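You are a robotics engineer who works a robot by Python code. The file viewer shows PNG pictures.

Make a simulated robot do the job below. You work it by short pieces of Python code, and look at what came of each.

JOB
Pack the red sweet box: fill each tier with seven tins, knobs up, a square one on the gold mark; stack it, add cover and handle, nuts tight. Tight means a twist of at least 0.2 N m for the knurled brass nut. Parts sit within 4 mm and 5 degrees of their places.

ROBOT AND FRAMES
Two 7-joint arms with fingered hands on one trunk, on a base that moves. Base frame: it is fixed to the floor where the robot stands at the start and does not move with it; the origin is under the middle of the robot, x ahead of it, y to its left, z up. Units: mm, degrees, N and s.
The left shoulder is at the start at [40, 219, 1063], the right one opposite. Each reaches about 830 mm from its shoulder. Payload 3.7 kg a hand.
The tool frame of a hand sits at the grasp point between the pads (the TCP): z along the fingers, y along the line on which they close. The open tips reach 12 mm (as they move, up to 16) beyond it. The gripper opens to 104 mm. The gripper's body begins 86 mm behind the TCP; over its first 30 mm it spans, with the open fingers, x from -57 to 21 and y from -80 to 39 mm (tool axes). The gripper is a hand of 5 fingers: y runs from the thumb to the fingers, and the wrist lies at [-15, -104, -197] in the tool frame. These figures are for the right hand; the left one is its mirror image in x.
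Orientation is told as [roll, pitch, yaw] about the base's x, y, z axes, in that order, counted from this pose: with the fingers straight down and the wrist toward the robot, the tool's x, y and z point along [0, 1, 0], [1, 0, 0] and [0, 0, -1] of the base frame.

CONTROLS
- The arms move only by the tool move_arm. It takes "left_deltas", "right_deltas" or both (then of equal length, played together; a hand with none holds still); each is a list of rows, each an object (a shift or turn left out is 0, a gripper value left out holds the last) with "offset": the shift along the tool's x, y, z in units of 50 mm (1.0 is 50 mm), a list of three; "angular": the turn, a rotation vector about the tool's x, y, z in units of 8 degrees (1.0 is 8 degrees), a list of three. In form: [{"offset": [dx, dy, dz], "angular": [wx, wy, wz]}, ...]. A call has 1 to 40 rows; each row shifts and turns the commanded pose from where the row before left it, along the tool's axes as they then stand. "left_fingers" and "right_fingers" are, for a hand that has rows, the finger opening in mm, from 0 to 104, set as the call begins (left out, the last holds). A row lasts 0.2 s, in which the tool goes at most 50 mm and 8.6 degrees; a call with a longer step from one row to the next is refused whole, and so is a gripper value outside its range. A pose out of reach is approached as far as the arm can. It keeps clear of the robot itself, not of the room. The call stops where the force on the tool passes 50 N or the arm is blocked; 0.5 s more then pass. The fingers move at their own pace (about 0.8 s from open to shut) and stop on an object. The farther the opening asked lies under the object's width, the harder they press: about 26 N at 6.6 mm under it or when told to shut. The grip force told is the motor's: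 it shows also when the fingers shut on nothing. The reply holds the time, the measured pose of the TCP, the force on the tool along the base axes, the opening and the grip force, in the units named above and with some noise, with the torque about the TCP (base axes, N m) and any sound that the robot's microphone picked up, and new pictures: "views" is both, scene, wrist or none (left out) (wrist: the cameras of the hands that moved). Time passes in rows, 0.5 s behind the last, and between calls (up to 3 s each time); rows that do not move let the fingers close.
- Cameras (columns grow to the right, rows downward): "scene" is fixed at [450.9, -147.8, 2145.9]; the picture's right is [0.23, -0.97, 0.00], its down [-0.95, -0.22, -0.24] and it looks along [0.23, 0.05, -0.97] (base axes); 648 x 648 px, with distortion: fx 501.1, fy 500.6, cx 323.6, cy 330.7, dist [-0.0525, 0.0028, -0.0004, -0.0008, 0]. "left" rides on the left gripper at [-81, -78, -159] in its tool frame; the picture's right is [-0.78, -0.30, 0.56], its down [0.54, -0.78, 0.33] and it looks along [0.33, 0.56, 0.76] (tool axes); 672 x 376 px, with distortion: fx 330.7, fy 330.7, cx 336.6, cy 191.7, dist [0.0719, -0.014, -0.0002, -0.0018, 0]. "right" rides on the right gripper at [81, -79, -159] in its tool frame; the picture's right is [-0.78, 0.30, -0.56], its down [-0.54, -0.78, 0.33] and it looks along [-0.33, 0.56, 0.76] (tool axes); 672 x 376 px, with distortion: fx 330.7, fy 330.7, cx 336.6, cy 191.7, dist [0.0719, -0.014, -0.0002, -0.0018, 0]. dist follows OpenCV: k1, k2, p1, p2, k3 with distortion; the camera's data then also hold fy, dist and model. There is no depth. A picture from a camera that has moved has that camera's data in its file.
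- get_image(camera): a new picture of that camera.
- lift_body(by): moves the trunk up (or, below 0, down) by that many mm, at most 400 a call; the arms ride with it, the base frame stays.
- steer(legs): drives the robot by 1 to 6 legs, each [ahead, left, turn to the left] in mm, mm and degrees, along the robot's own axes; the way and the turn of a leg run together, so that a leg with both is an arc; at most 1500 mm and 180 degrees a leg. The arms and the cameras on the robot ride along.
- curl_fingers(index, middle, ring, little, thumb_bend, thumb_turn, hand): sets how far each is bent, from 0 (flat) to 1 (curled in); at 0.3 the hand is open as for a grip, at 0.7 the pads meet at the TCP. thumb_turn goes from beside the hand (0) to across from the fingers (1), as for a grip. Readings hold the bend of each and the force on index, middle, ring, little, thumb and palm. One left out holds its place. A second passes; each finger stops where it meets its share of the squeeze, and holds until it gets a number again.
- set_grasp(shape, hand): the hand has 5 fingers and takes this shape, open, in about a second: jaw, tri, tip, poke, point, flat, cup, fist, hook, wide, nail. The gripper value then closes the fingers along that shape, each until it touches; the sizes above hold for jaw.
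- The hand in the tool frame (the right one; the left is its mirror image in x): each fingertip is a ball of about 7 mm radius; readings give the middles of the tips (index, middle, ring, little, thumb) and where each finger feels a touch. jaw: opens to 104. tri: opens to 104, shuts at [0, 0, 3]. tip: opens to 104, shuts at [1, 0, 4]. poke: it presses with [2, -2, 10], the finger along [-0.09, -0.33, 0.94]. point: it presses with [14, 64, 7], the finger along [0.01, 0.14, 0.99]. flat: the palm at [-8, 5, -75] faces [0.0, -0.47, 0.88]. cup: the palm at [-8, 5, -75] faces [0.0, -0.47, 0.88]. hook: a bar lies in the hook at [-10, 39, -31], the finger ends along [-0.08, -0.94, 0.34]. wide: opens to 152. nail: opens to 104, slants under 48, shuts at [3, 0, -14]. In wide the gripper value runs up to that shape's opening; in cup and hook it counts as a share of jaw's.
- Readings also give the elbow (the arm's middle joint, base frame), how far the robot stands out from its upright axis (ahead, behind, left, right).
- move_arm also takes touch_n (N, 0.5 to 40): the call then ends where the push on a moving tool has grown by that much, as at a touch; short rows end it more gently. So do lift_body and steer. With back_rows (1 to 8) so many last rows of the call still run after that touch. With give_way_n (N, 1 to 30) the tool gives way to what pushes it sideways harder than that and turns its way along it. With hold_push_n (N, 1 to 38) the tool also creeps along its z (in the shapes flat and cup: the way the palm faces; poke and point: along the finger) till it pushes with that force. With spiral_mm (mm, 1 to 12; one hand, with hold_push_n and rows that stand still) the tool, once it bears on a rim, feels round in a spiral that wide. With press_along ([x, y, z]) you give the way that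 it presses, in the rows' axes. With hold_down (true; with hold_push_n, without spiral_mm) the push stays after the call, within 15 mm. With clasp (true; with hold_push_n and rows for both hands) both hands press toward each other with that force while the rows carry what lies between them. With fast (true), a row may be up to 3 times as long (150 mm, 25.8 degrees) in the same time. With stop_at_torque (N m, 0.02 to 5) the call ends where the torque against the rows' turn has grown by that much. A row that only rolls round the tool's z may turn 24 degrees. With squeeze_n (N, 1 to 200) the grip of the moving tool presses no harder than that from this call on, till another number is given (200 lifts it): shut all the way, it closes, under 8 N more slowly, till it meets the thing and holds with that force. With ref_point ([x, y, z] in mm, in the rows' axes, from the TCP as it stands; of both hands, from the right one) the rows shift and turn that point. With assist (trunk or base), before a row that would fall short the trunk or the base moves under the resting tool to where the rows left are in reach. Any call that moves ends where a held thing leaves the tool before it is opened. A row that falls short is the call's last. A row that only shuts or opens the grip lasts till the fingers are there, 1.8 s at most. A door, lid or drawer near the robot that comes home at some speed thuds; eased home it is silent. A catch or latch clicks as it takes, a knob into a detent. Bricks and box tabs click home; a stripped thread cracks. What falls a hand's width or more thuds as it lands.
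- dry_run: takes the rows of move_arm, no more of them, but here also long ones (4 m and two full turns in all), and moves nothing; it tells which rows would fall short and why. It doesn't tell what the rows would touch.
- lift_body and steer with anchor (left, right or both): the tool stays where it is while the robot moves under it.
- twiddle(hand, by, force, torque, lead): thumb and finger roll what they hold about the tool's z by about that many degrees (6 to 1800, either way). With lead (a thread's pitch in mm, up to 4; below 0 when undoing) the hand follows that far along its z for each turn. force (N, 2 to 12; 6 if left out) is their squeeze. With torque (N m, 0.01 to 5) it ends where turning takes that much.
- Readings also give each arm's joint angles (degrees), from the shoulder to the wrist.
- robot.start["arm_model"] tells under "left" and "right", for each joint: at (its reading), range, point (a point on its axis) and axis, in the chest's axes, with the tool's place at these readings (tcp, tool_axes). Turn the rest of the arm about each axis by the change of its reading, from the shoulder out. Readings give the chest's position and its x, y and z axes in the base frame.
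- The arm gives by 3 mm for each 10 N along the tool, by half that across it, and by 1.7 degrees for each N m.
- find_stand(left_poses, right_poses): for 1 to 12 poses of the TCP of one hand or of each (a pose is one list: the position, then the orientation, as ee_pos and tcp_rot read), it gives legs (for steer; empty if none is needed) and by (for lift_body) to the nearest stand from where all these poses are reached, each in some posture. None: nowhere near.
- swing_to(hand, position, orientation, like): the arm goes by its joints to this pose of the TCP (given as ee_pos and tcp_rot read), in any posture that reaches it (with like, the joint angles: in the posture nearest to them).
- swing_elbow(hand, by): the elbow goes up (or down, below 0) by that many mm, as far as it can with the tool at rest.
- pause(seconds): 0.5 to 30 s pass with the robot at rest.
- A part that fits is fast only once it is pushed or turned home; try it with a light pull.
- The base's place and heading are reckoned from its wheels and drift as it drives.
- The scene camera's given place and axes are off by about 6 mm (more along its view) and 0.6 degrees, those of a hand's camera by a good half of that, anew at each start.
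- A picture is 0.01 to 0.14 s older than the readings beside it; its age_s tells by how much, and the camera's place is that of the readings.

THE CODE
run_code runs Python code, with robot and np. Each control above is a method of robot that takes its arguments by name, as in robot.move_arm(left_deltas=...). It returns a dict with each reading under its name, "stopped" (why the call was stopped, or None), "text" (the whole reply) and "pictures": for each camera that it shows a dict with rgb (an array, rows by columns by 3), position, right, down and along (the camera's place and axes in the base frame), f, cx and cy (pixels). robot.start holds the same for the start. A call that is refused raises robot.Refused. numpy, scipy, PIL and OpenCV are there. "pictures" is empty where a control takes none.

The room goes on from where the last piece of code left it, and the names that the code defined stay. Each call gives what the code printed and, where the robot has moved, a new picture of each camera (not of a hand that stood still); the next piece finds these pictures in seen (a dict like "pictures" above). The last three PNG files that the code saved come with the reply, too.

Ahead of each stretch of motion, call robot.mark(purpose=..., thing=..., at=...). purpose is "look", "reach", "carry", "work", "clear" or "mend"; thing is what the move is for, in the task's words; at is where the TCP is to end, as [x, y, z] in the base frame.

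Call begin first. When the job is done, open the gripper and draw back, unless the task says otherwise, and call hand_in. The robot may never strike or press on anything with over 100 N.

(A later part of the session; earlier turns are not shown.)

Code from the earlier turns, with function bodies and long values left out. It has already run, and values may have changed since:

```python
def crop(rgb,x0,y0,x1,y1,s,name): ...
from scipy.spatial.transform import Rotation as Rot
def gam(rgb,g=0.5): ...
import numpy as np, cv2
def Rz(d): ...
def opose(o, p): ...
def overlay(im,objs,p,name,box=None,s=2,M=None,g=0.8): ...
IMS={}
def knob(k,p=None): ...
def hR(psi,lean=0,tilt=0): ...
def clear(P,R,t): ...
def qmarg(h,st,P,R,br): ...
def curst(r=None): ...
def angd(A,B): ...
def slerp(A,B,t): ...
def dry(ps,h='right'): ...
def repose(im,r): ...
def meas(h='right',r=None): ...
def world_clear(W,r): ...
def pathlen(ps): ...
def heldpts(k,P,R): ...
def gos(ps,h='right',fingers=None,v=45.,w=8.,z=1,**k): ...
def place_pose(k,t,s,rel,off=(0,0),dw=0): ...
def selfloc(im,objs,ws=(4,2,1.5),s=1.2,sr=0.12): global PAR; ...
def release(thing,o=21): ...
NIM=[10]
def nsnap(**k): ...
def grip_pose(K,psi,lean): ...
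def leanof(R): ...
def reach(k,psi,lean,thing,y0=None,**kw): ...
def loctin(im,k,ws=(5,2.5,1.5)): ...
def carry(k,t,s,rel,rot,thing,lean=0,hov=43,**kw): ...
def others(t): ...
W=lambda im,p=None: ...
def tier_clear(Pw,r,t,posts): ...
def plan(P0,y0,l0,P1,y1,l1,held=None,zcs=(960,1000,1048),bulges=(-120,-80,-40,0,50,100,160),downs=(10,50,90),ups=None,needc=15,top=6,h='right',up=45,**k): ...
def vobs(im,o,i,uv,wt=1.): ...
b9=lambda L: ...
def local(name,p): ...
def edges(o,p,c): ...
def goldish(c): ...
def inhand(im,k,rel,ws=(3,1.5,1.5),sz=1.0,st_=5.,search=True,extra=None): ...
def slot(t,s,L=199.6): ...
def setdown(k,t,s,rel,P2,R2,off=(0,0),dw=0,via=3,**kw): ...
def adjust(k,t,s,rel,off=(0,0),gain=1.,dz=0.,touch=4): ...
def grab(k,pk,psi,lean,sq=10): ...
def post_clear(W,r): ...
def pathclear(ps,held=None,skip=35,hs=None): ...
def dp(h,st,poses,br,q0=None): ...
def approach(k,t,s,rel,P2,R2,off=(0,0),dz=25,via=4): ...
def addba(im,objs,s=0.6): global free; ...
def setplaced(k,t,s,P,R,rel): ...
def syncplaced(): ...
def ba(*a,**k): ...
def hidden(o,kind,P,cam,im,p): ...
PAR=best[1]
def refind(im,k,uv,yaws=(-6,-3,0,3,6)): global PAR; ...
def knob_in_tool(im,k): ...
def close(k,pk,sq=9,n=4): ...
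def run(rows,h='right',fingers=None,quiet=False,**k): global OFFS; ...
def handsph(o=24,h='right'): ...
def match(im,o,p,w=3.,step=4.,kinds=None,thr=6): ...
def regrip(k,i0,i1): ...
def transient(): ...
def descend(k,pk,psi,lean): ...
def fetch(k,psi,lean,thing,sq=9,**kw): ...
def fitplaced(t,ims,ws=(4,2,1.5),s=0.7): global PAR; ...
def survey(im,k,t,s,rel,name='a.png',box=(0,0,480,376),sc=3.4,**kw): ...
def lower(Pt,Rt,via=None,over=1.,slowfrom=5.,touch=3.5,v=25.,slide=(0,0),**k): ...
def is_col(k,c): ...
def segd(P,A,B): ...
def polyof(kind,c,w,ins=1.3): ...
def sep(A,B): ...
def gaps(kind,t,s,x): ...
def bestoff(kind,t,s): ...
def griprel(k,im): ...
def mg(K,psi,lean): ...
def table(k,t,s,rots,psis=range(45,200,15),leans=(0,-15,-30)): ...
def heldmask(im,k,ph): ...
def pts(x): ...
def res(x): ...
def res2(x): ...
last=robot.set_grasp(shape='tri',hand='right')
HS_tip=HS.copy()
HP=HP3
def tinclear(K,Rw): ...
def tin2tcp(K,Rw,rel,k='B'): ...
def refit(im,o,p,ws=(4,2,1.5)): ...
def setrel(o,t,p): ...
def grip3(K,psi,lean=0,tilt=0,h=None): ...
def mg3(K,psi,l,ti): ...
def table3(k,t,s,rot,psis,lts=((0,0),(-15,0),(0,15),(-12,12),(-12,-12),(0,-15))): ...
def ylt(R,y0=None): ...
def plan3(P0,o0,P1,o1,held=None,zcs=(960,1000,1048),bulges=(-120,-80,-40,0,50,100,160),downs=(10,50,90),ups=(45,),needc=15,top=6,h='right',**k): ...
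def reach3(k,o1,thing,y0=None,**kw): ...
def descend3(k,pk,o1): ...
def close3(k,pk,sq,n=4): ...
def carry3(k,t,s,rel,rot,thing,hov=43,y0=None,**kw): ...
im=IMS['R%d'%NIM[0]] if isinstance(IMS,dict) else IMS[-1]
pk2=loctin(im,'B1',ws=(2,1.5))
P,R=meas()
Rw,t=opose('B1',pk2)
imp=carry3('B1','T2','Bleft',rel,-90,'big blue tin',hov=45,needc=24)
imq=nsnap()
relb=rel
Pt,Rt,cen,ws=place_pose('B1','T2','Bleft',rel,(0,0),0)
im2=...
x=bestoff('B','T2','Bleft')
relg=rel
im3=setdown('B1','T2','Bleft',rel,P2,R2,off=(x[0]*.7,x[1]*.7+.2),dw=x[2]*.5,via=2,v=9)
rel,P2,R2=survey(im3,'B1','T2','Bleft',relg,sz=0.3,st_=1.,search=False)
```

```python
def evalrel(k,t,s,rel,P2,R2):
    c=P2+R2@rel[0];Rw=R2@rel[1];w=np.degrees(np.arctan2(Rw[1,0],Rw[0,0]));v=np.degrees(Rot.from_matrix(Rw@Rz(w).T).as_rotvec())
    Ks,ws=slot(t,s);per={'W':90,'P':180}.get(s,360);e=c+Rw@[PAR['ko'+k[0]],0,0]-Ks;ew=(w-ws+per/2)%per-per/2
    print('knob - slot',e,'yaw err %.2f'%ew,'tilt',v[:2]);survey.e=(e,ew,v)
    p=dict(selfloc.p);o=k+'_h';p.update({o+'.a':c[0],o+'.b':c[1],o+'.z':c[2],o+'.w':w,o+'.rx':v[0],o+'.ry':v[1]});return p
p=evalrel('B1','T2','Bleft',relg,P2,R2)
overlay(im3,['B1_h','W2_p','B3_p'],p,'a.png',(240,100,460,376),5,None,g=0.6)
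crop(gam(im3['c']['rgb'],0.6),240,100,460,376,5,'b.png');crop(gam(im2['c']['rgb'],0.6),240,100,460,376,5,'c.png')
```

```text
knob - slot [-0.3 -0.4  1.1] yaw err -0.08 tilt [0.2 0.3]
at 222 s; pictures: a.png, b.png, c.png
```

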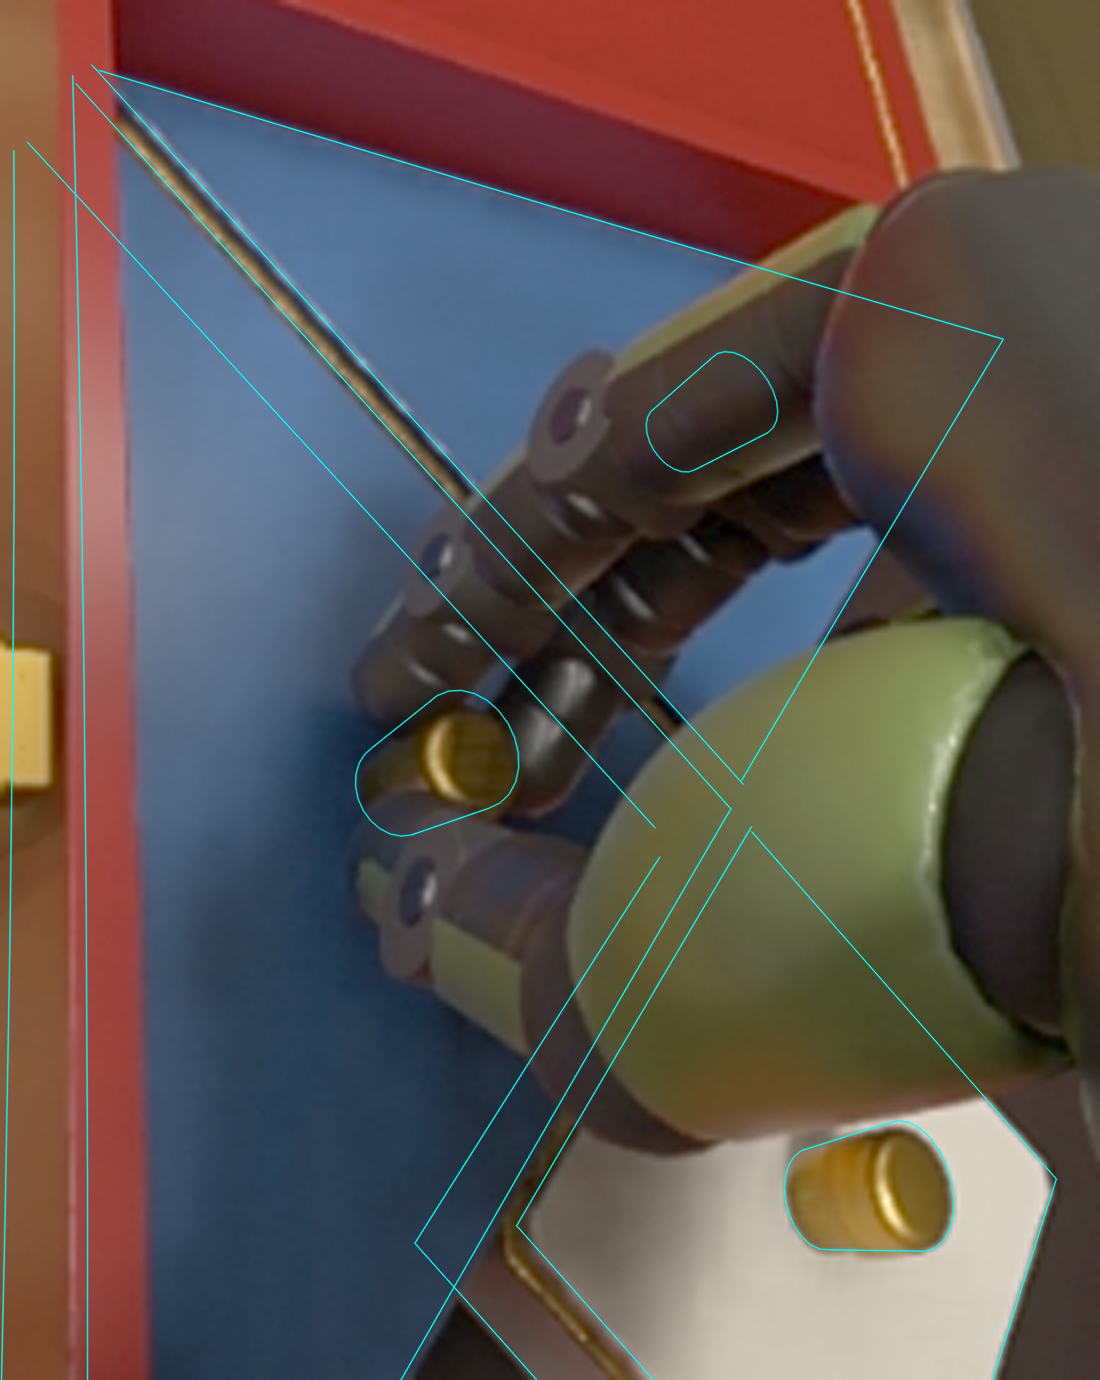

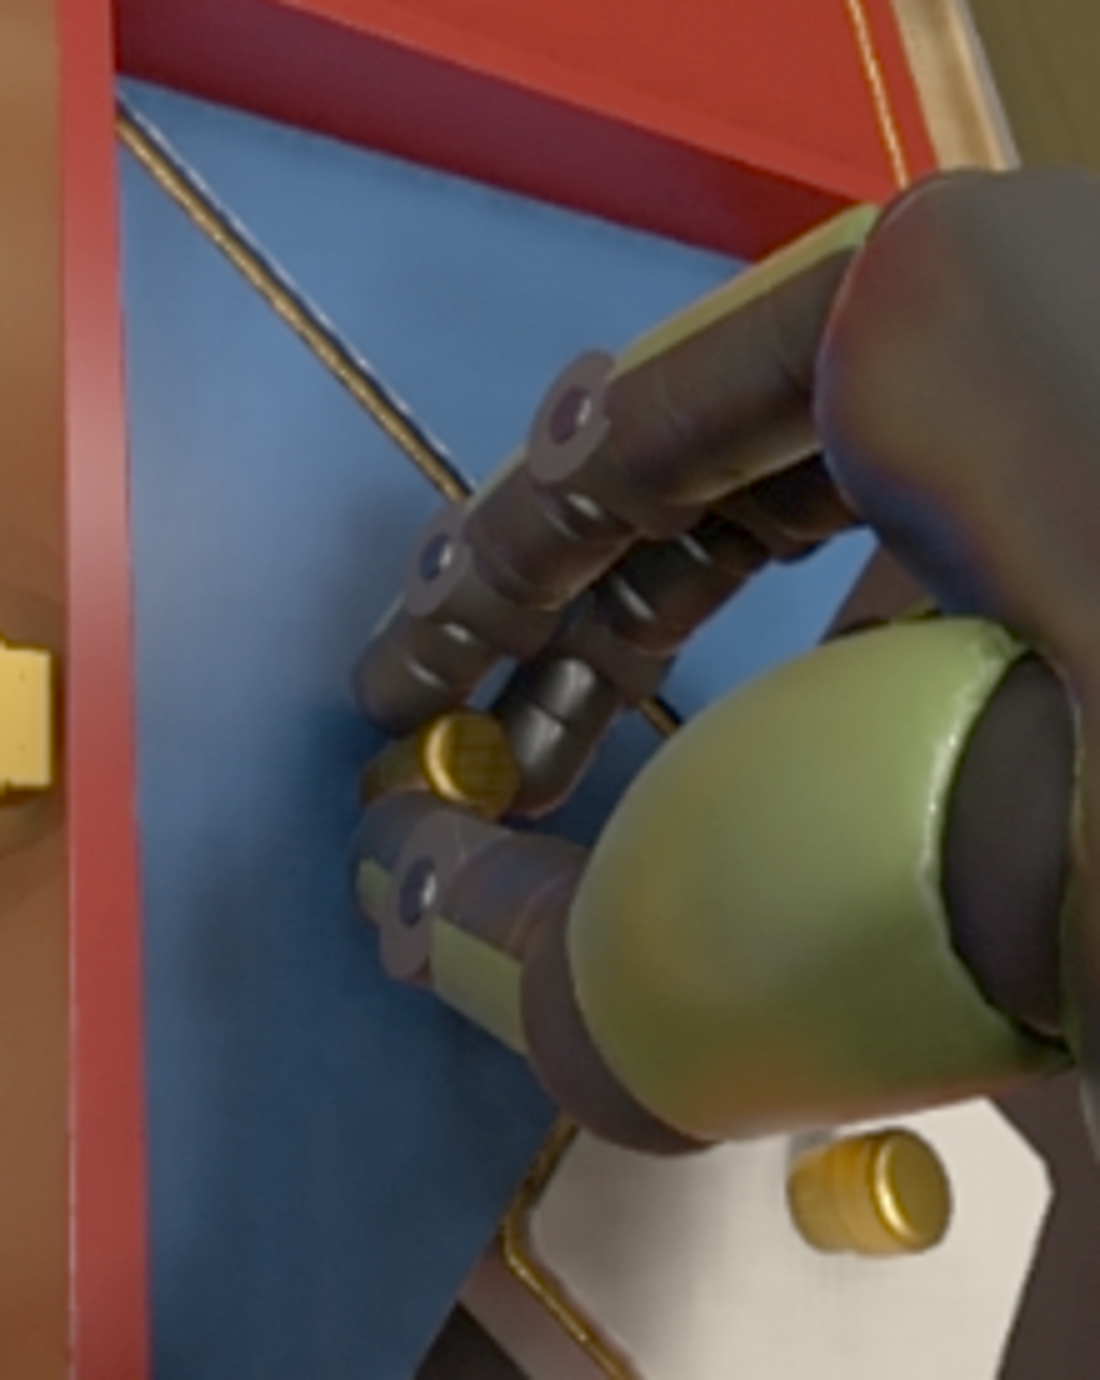

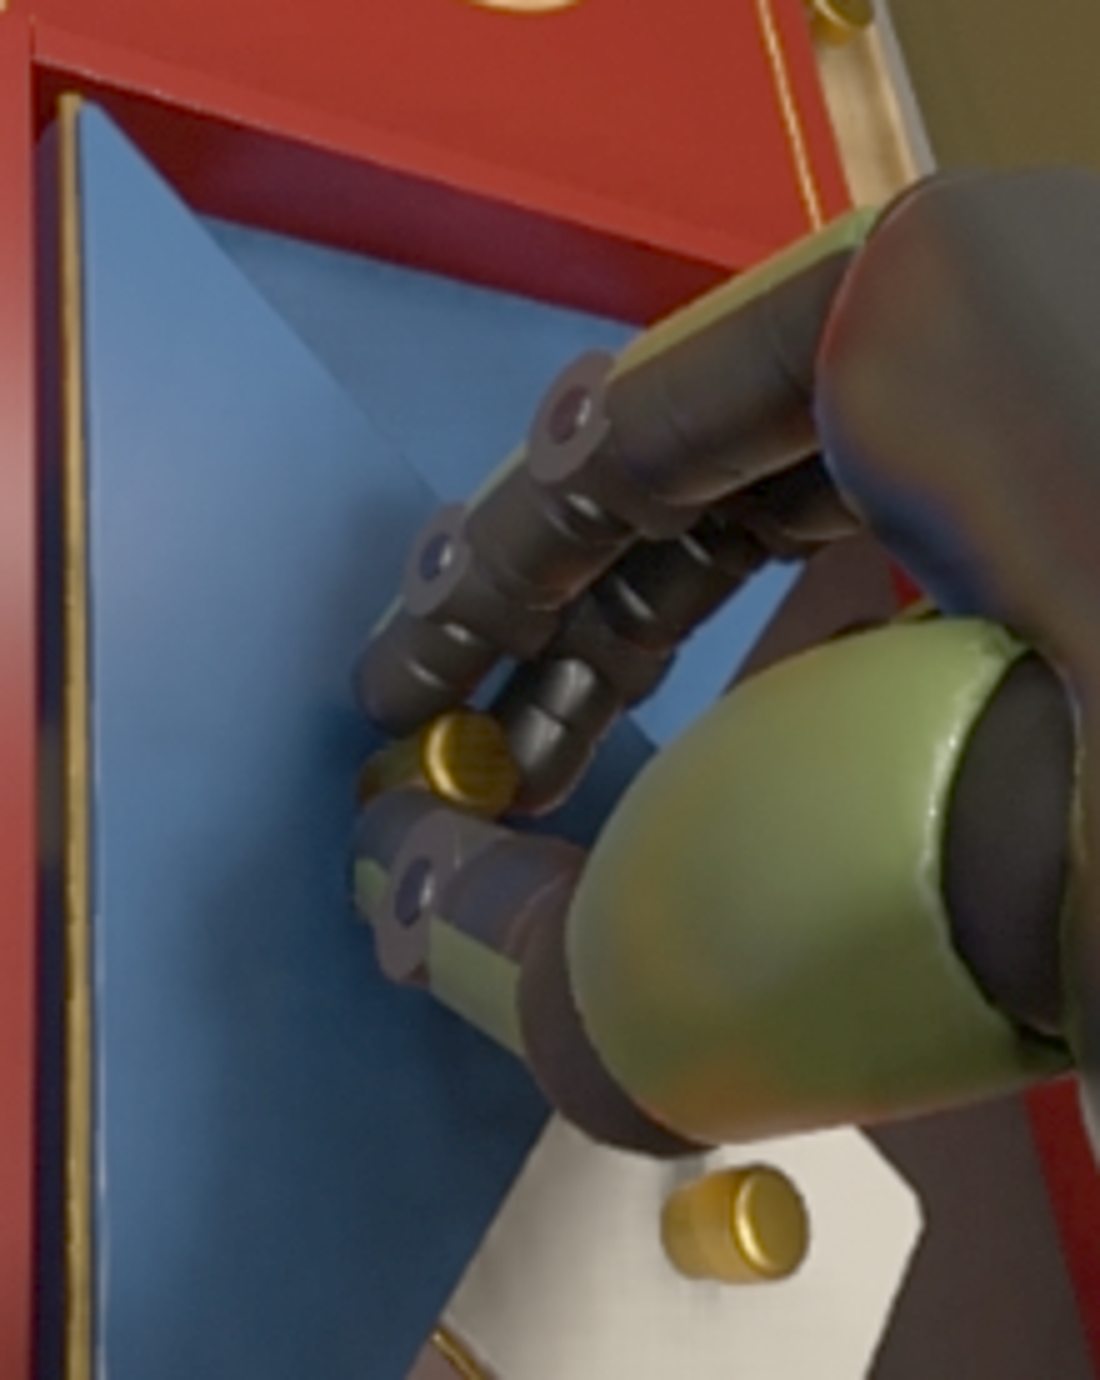

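```python
relm=((relg[0]+rel[0])/2,slerp(relg[1],rel[1],.4));evalrel('B1','T2','Bleft',relm,P2,R2)
im3=adjust('B1','T2','Bleft',relm,off=(0.4,0.0),dz=-1.5,touch=6);im3['notbot']=True
rel,P2,R2=survey(im3,'B1','T2','Bleft',relm,sz=0.2,st_=0.4,search=False,box=(240,100,460,376),sc=5);evalrel('B1','T2','Bleft',relm,P2,R2);
```

```text
knob - slot [-1.4 -0.5  1.1] yaw err -0.52 tilt [0.4 0.4]
R t=223.0 stop= None P [ 665.5 -693.1  906.4] yaw -26.2 z-axis [ 5.8 -0.7] F [-0.1, -1.2, 2.8] M [-0.05, 0.03, 0.01] open 7.6 grip 12.0 q [124 138 -90  72  70 -62 -15] elb [ 336. -458. 1037.]
   meas-cmd [ 0.3 -0.4  0.8] [-0.5 -0.1  0.1]
 at [ 0.3 -0.4  0.8]
in hand n=15 res 0.07 dyaw 0.04 tilt -0.1 0.2 knob in tool [-0.5  0.8 12.1] sd [0.55, 0.32, 0.2, 0.56, 0.4, 0.4]
selfloc n=80 res 0.19 dTCP [ 0.7 -0.8 -0.5] drot [-0.02, 0.05, 0.05] sd [0.47, 0.39, 0.41]
knob - slot [-0.3 -0.7  0.7] yaw err 0.15 tilt [-0.1  0.3]
knob - slot [ 0.1 -0.4  0.7] yaw err 0.11 tilt [-0.1  0.3]
at 223 s; pictures: scene, a.png
```

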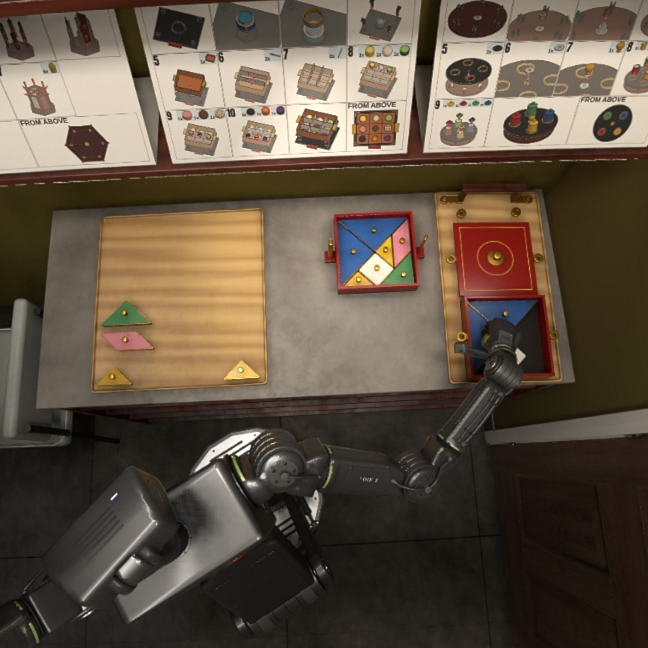

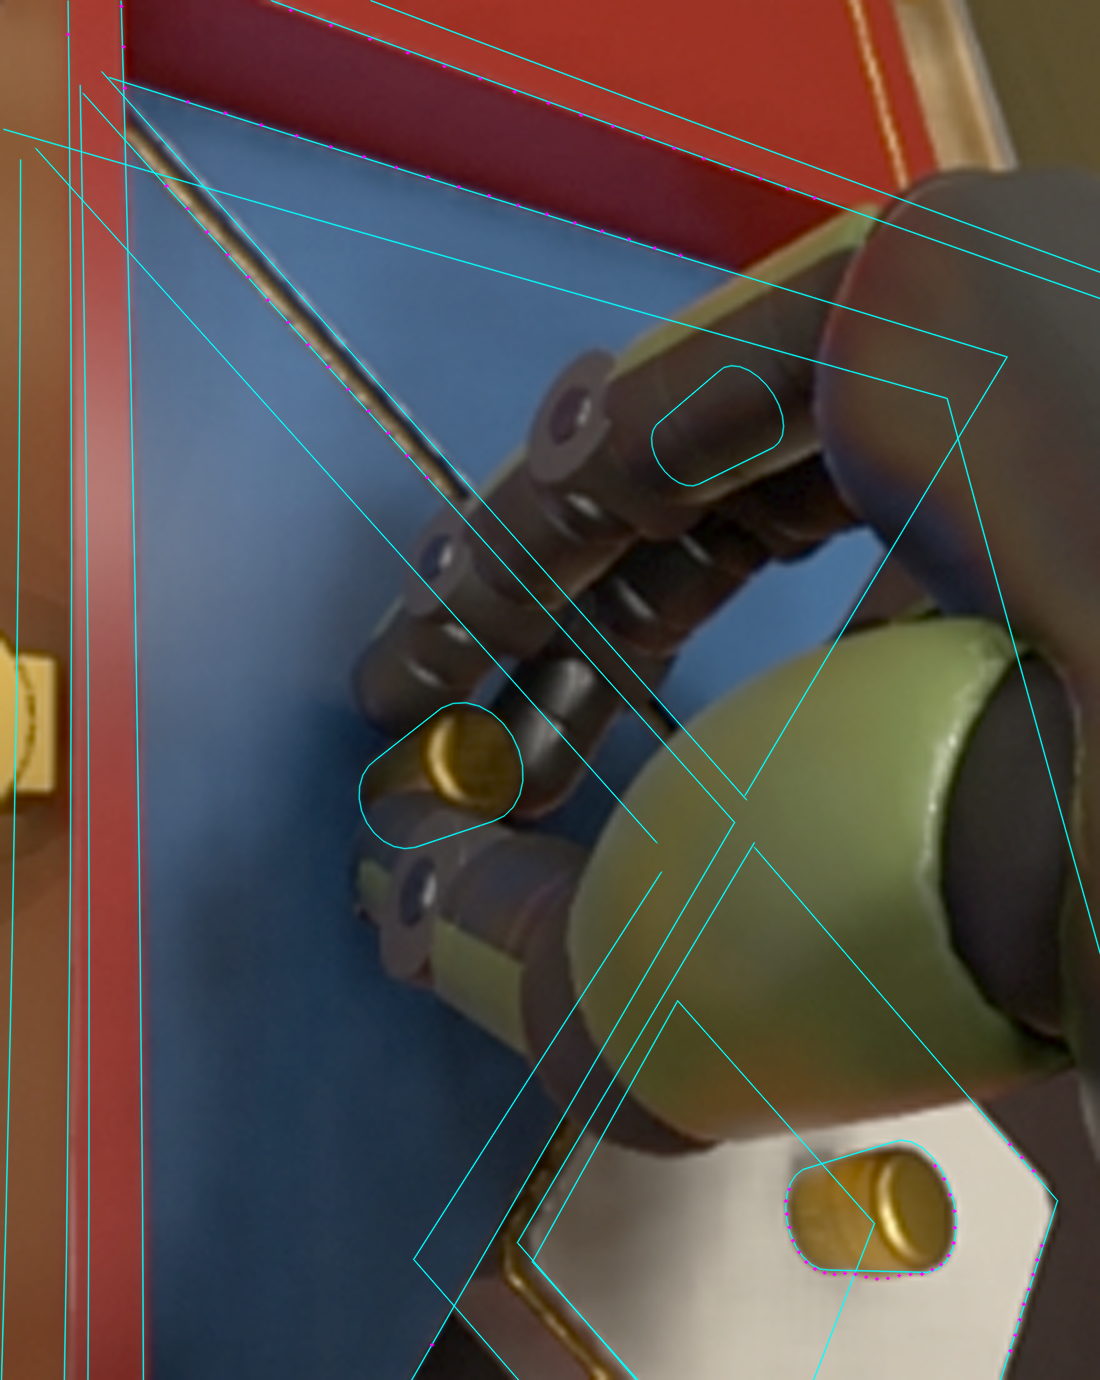

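```python
setplaced('B1','T2','Bleft',P2,R2,rel);release('big blue tin',20);print(last['right_fingertips'])
def hs_tri(op):
    d=(op-25)/2+2.0;out=[]
    for s in HS_tip:
        x,y,z,r=s
        if len(out)<15 and x>=1 and y>10 and z>-85 and x<=10:
            f=np.clip((z+82)/86,0,1);out.append([x+8*f,y+d*f,z,r])
        else: out.append(list(s))
    out=np.array(out);idx=out[:15].copy();idx[:,0]=-9
    th=(np.arange(len(out))>=15)&(np.arange(len(out))<30);out[th,1]-=d*np.clip((out[th,2]+88)/91,0,1)
    keep=np.ones(len(out),bool);keep[30:43]=False
    return np.r_[out[keep],idx]
HS=hs_tri(18);print(HS[[0,15,-15]])
st=curst();table3('G1','T2','G',-137,range(27,100,10),lts=((0,0),(0,-6),(-5,-6),(-5,0),(5,-6)))
```

```text
meas-cmd [ 0.4 -0.5  0.7] [-0.2 -0.1  0.4]
open 21.4 [-0.5, -0.2, -0.3]
[[9.1, 17.3, 4.2], [-9.0, 17.3, 3.3], [-25.2, -5.8, -58.0], [-37.5, -8.2, -64.7], [-0.2, -17.6, 3.0]]
[[  9.   15.5   4.    7. ]
 [  0.  -16.    3.    7. ]
 [ -9.   15.5   4.    7. ]]
      ((0, 0), (0, -6), (-5, -6), (-5, 0), (5, -6))
G1 G psi 27 -> -110   44/  12/  1 |   44/  26/  3 |   41/  14/  3 |   40/   0/  1 |   46/  33/  4
G1 G psi 37 -> -100   47/  21/  2 |   49/  32/  4 |   45/  28/  4 |   44/  12/  1 |   49/  31/  4
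G1 G psi 47 -> -90   49/  27/  3 |   50/  30/  5 |   49/  32/  5 |   47/  21/  3 |   50/  28/  4
G1 G psi 57 -> -80   50/  29/  1 |   52/  28/  4 |   51/  29/  4 |   49/  26/  2 |   53/  26/  3
G1 G psi 67 -> -70   51/  27/  1 |   54/  26/  3 |   52/  27/  4 |   50/  28/  2 |   53/  23/  2
G1 G psi 77 -> -60   51/  22/  1 |   54/  24/  3 |   54/  25/  4 |   51/  26/  2 |   53/  22/  2
G1 G psi 87 -> -50   50/  12/  2 |   54/  24/  2 |   54/  23/  3 |   51/  20/  3 |   53/  21/  1
G1 G psi 97 -> -40   49/   0/  1 |   52/  15/ -1 |   53/  25/ -1 |   50/  11/  2 |   50/   4/ -2
at 225 s; pictures: scene, right
```

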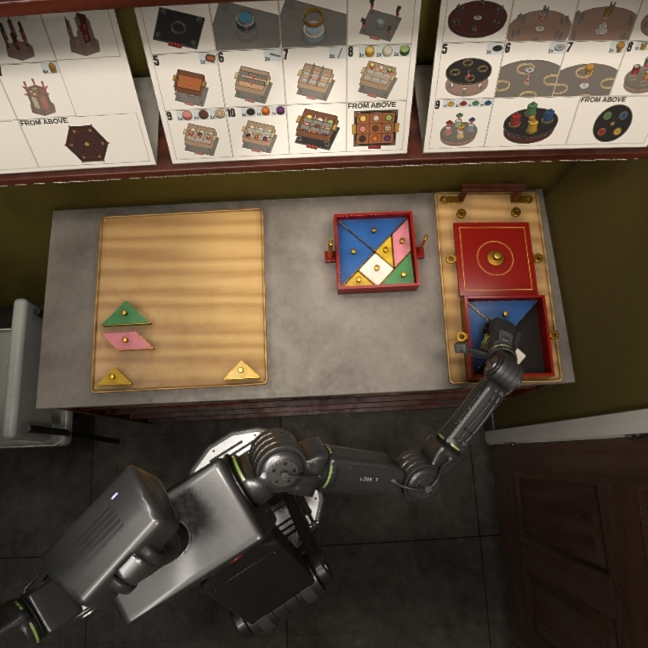

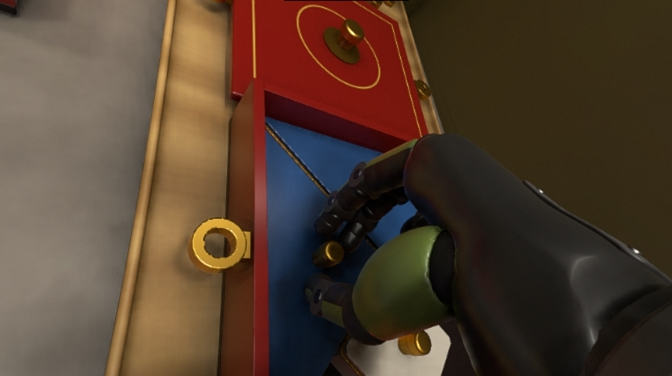

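```python
_g3=grip3
def grip3(K,psi,lean=0,tilt=0,h=None):
    R=hR(psi,lean,tilt);tips=np.array([[9,9.6,4.2],[-9,9.2,4.],[0,-9.6,3.],[0,-20.5,2.8],[9,19.5,4.]]);c=np.array([0,1.4,3.7])
    dz=((tips-c)@R.T)[:,2];h=max(9.5,9.3-dz[2:4].min(),8.3-dz.min()) if h is None else h
    grip3.h=h+dz;return K+[0,0,h]-R@c,R
def fetch3(k,o1,thing,sq=9,**kw):
    imh=reach3(k,o1,thing,**kw)
    if imh is None: return None
    pk=loctin(imh,k);fetch3.pk=pk
    if np.linalg.norm(knob(k,pk)-knob(k))>4: return None
    e,pk=descend3(k,pk,o1);fetch3.pk=pk
    if np.abs(e[:2]).max()>2.2 or not -1.4<e[2]<1.5: print('off centre');return None
    return close3(k,pk,sq)
HS=hs_tri(24);oG=(47,0,-5)
relg=rel=fetch3('G1',oG,'green tin',sq=10)
```

```text
tip heights [10.5 10.7 10.1  9.3 11.6]
plan z,bulge,up,down,clear,margin,len (960, 50, 30, 10, 33, 9, 999) 23 ok
start dev 0.0 0.0
R t=231.3 stop= None P [772. 244. 924.] yaw 47.0 z-axis [3.6 3.2] F [0.6, -0.2, -0.5] M [-0.01, 0.03, -0.01] open 26.4 grip 0.1 q [ 101   26 -114   93   58  -47   69] elb [ 698. -132. 1209.]
   meas-cmd [-1.3 -0.7 -6.1] [-0.6 -0.3  0.4]
 err [ 4.4 -1.  -4.1]
tin G1 n=114 res 0.42 moved [ 0.7 -0.5  0. ] yaw 1.03 [0.09, 0.16, 0.17]
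   meas-cmd [-3.1 -0.2 -5.5] [-0.5 -0.4  0.4]
at knob err [-1.9  0.8  0.6] [1.4, -0.4, 0.0] [0.0, 0.1, 0.0, 0.0, 0.0, 0.1]
tin G1 n=55 res 0.08 moved [-1.2  0.4  0. ] yaw 0.94 [0.1, 0.24, 0.19]
to go [ 0.7 -0.4 -0.6] in tool [-0.8  0.1  0.6]
R t=234.3 stop= None P [767.  246.4 900.4] yaw 47.1 z-axis [3.5 3.7] F [-0.4, -0.4, 0.7] M [0.01, 0.03, 0.02] open 5.7 grip 6.9 q [  98   26 -114   93   53  -47   72] elb [ 700. -131. 1191.]
   meas-cmd [-2.5  1.  -6.8] [-0.5 -0.4  0.5]
touch [[4.5, 7.2, 4.2], [-5.4, 6.0, 4.6], None, None, [-0.3, -4.8, 2.9]] [3.8, 5.0, 0.0, 0.1, 6.7, 0.1]
in hand n=59 res 0.07 dyaw -1.37 tilt 0.1 0.2 knob in tool [ 0.4  0.3 13.4] sd [0.26, 0.21, 0.32, 0.33, 0.56, 0.37]
at 234 s; pictures: scene, right, left, a.png, b.png
```

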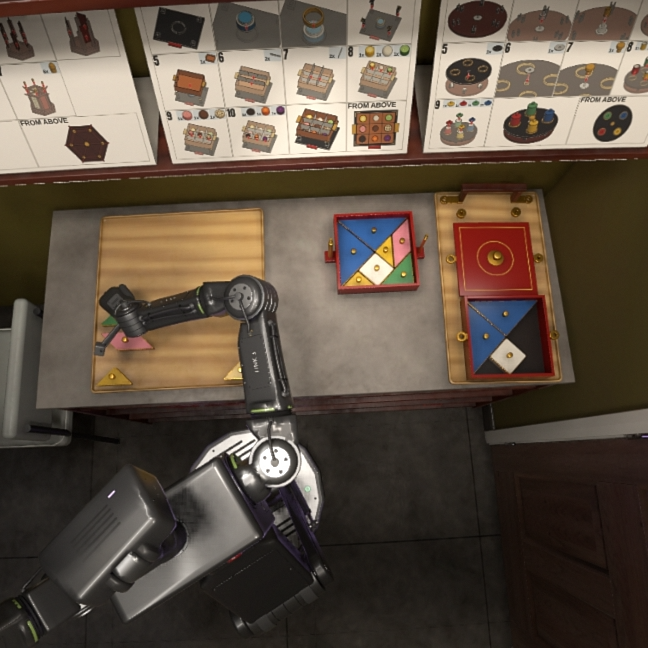

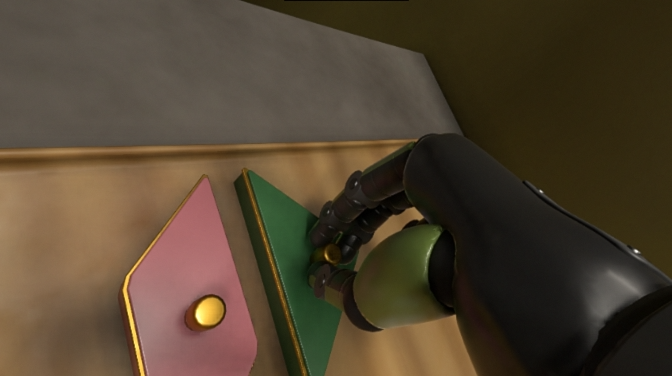

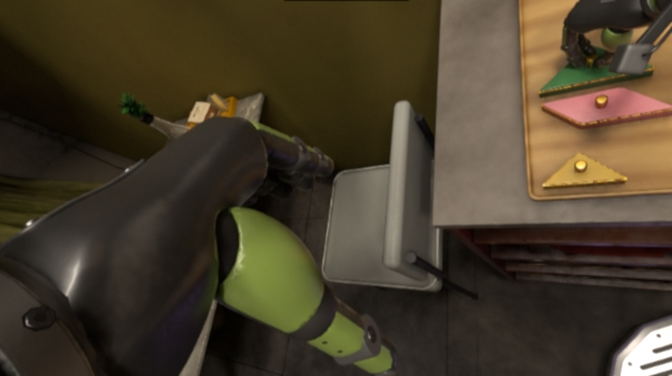

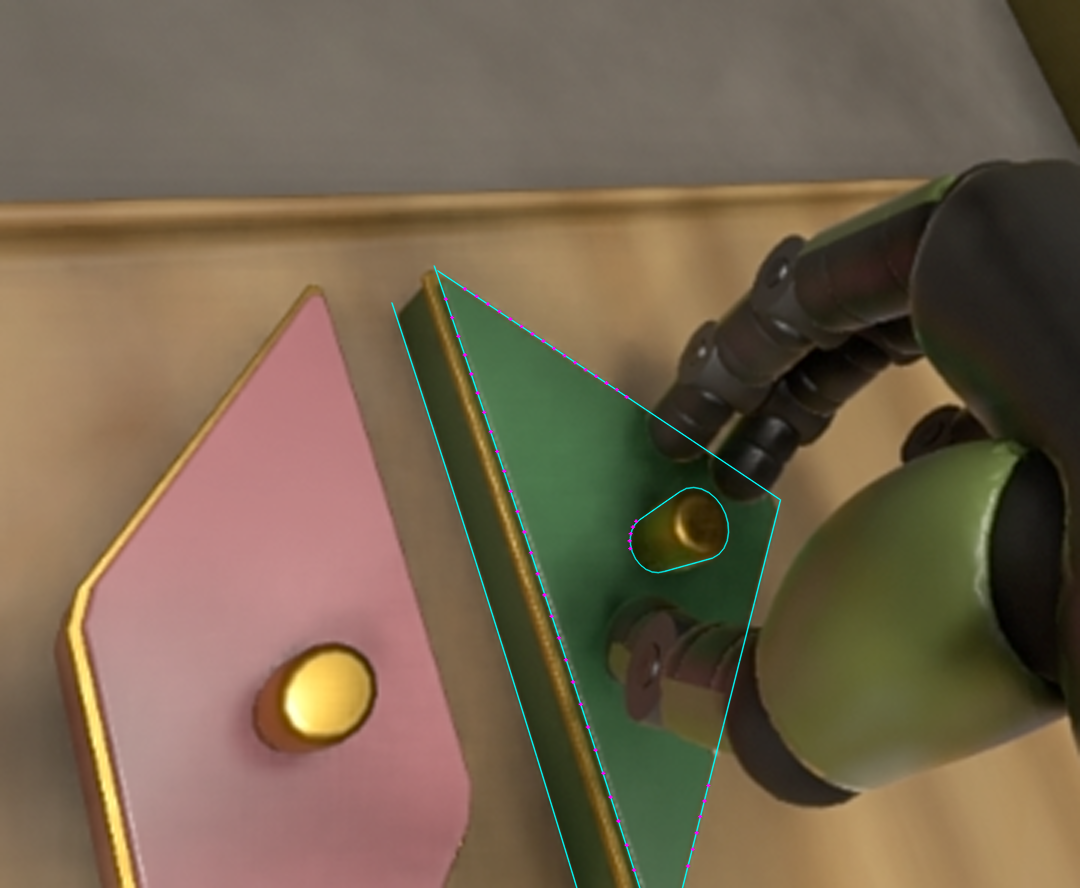

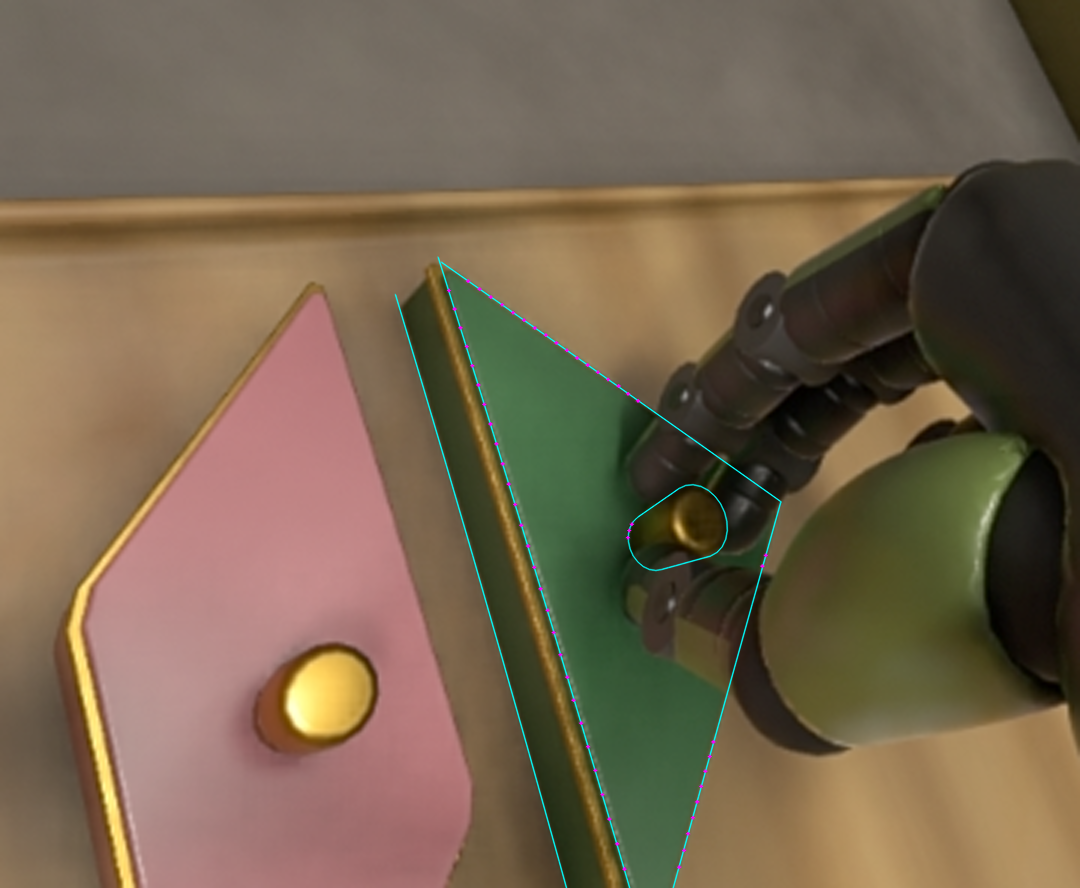

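```python
HS=hs_tri(12)
imp=carry3('G1','T2','G',rel,-137,'green tin',hov=45,needc=22)
if imp is not None:
    rel,P2,R2=survey(imp,'G1','T2','G',relg,sz=0.3,st_=3,search=True)
```

```text
plan z,bulge,up,down,clear,margin,len (1048, 160, 45, 10, 38, 23, 1261) 29 ok
R t=241.6 stop= None P [ 588.8 -820.   955.4] yaw -89.1 z-axis [-0.2 -5.1] F [0.5, -0.1, -1.2] M [0.0, -0.01, -0.03] open 2.2 grip 10.2 q [128 126 -79  56  20 -76  38] elb [ 403. -475. 1062.]
   meas-cmd [ 1.6 -0.1 -0.3] [-0.5 -0.1  0.1]
 err [-5.6  0.1 -2.1] [8.0, 7.4, 0.0, 0.1, 8.3, 0.1] [[6.0, 6.1, 4.2], [-5.1, 3.0, 6.0], None, None, [0.5, -5.3, 3.5]]
in hand n=49 res 0.25 dyaw -5.54 tilt 3.3 3.1 knob in tool [ 3.   0.5 14.1] sd [0.25, 0.28, 0.29, 0.46, 0.72, 0.78]
selfloc n=108 res 0.40 dTCP [ 0.2 -1.1 -1.1] drot [-0.03, -0.01, -0.04] sd [0.41, 0.4, 0.33]
knob - slot [-2.8 -1.2 47.1] yaw err -5.96 tilt [3.3 3.1]
at 242 s; pictures: scene, right, left, a.png
```

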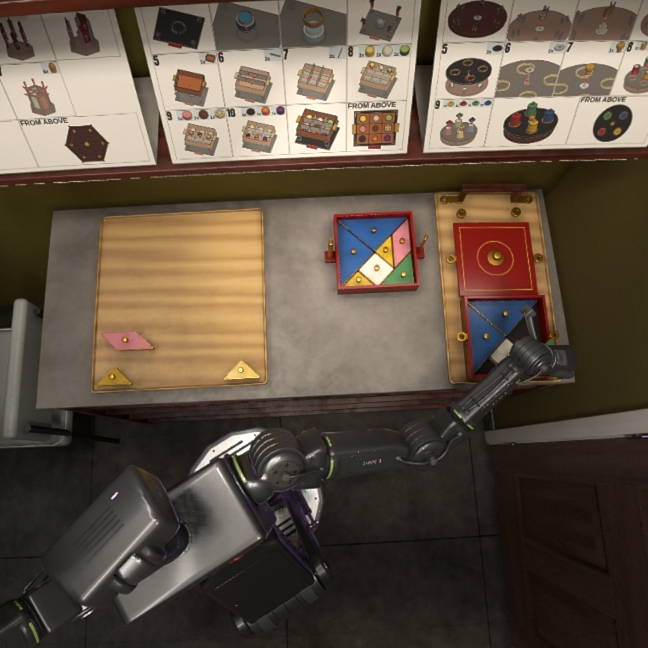

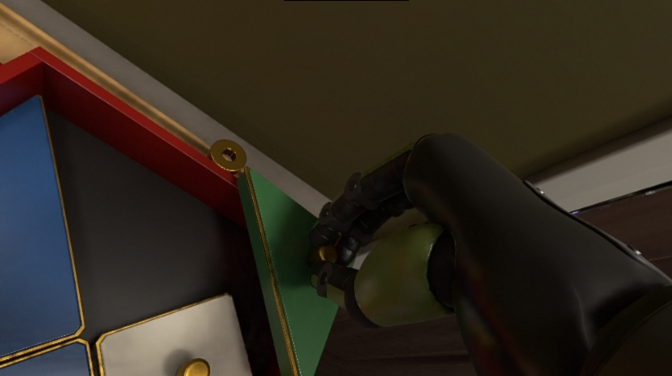

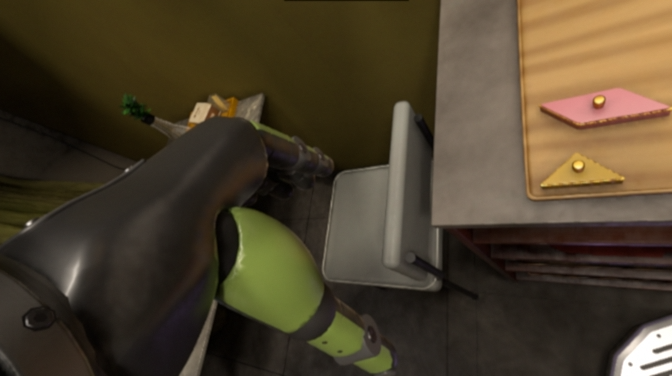

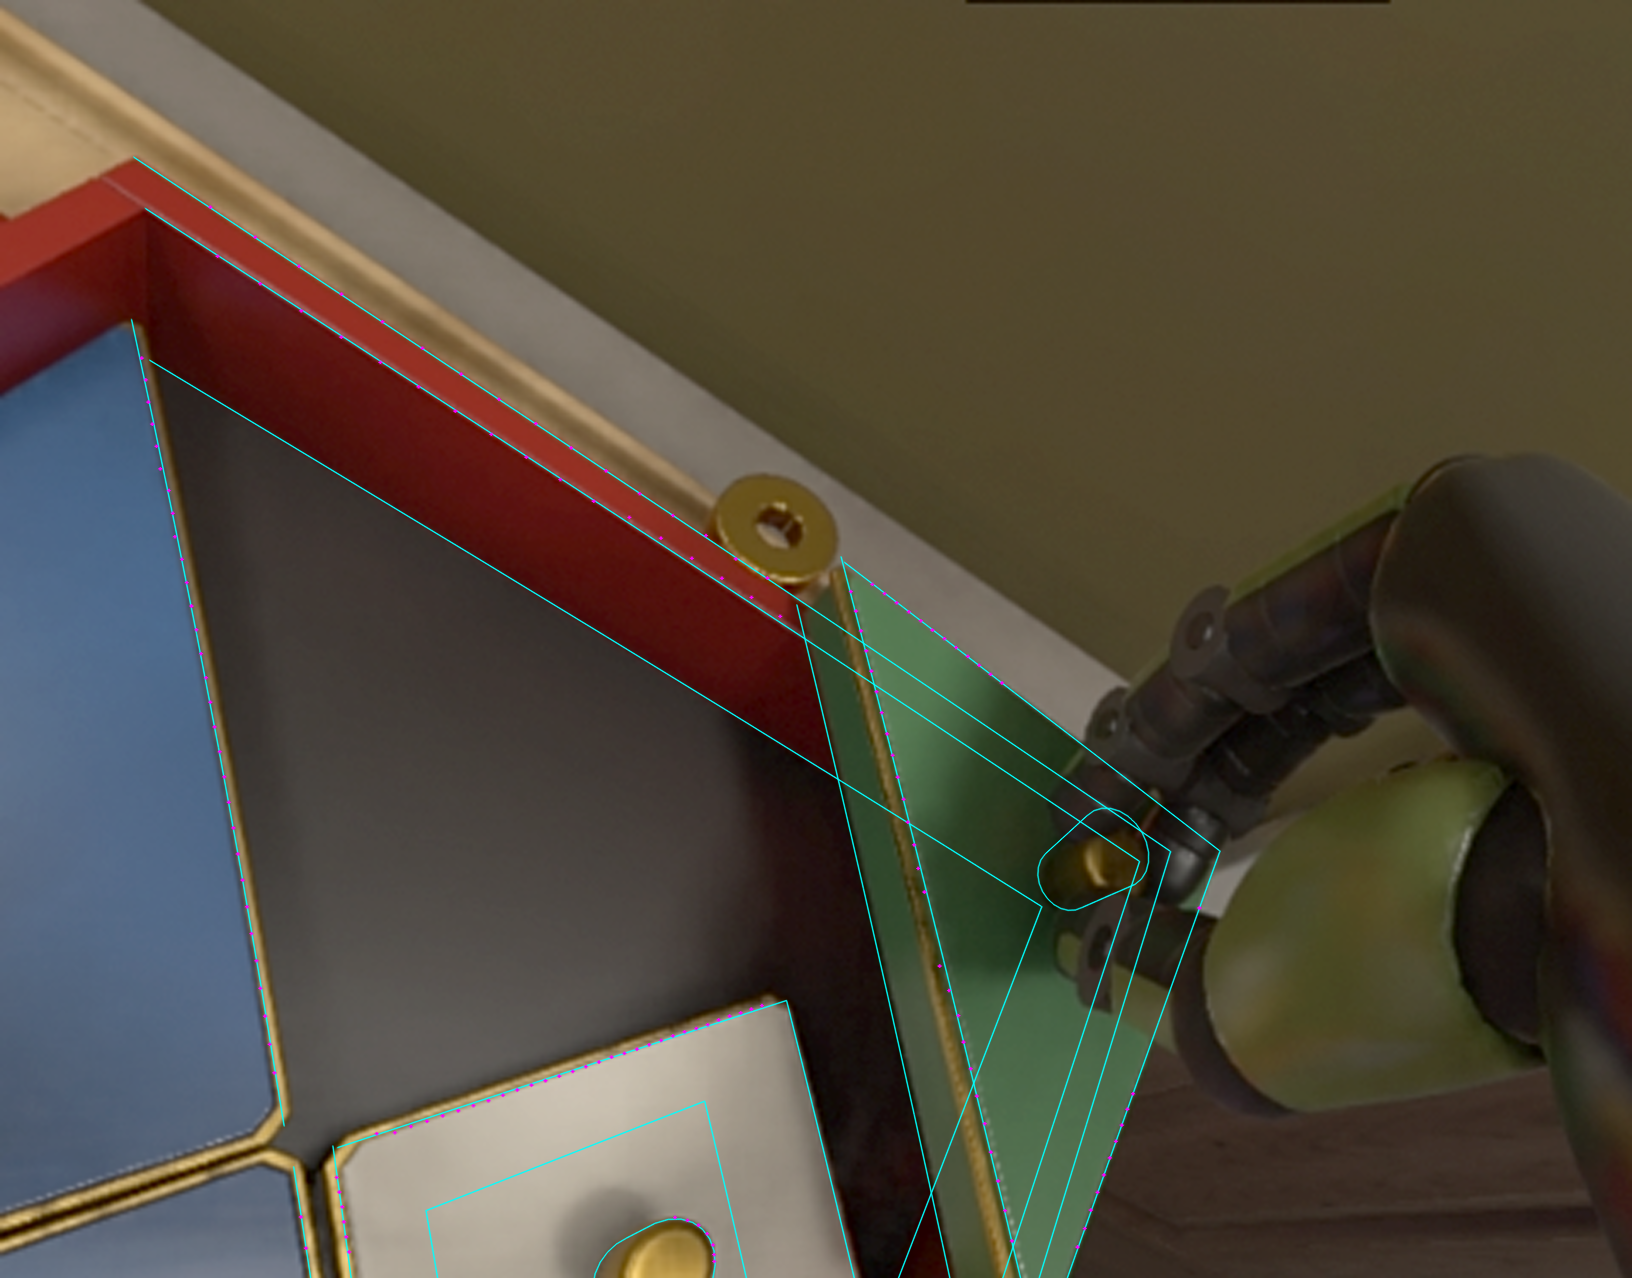

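```python
imq=nsnap();imq['notbot']=False;relb=rel
rel,P2,R2=survey(imq,'G1','T2','G',relb,sz=0.2,st_=2,search=False)
Pt,Rt,cen,ws=place_pose('G1','T2','G',rel,(0,0),0);print(ylt(Rt),qmarg('right',curst(),Pt,Rt,0)[1].max(),clear(Pt,Rt,'T2'),dry([(Pt+[0,0,24],Rt),(Pt,Rt)])[1][:30])
if angd(rel[1],relb[1])<2.5:
    relb=rel
    im2=approach('G1','T2','G',rel,P2,R2,off=(2.0,2.0),dz=26,via=2);im2['notbot']=False;print(last['right_finger forces'],last['right_opening'])
    rel,P2,R2=survey(im2,'G1','T2','G',relb,sz=0.2,st_=1.5,search=False);x=bestoff('G','T2','G')
```

```text
in hand n=77 res 0.26 dyaw -0.39 tilt 3.0 5.1 knob in tool [ 2.9  1.1 14.1] sd [0.18, 0.18, 0.19, 0.35, 0.56, 0.49]
selfloc n=108 res 0.39 dTCP [ 0.2 -1.1 -1. ] drot [-0.03, -0.01, -0.04] sd [0.41, 0.4, 0.33]
knob - slot [-2.9 -1.8 47.2] yaw err -6.24 tilt [2.9 5.1]
[-82.7   4.7  -8.1] 25.153242592264405 7.4032727400036595 every row is in reach
right fi
to [  3.4   4.  -21.7] turn 8.6 hand clear at end 8.6
R t=243.6 stop= None P [ 591.7 -816.   933.7] yaw -83.5 z-axis [ 6.  -7.3] F [-0.3, 0.5, -1.0] M [0.05, 0.03, -0.01] open 5.0 grip 10.3 q [132 132 -81  62  23 -69  34] elb [ 380. -462. 1030.]
   meas-cmd [ 1.2 -0.4 -0.4] [-0.4 -0.4  0. ]
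 at [-0.4 -0.1 -0. ]
[9.7, 7.5, 0.0, 0.0, 9.2, 0.0] 5.0
in hand n=51 res 0.30 dyaw -4.25 tilt 0.3 -2.6 knob in tool [ 2.5  0.6 14.1] sd [0.15, 0.26, 0.2, 0.37, 0.49, 0.79]
selfloc n=137 res 0.45 dTCP [ 0.2 -0.8 -0.4] drot [-0.01, 0.04, -0.17] sd [0.36, 0.35, 0.31]
knob - slot [ 1.2  2.7 26.5] yaw err -4.47 tilt [ 0.3 -2.6]
best offset [ 0.1  0.1 -0. ] gaps [2.3 2.3 2.1]
at 244 s; pictures: scene, right, a.png
```

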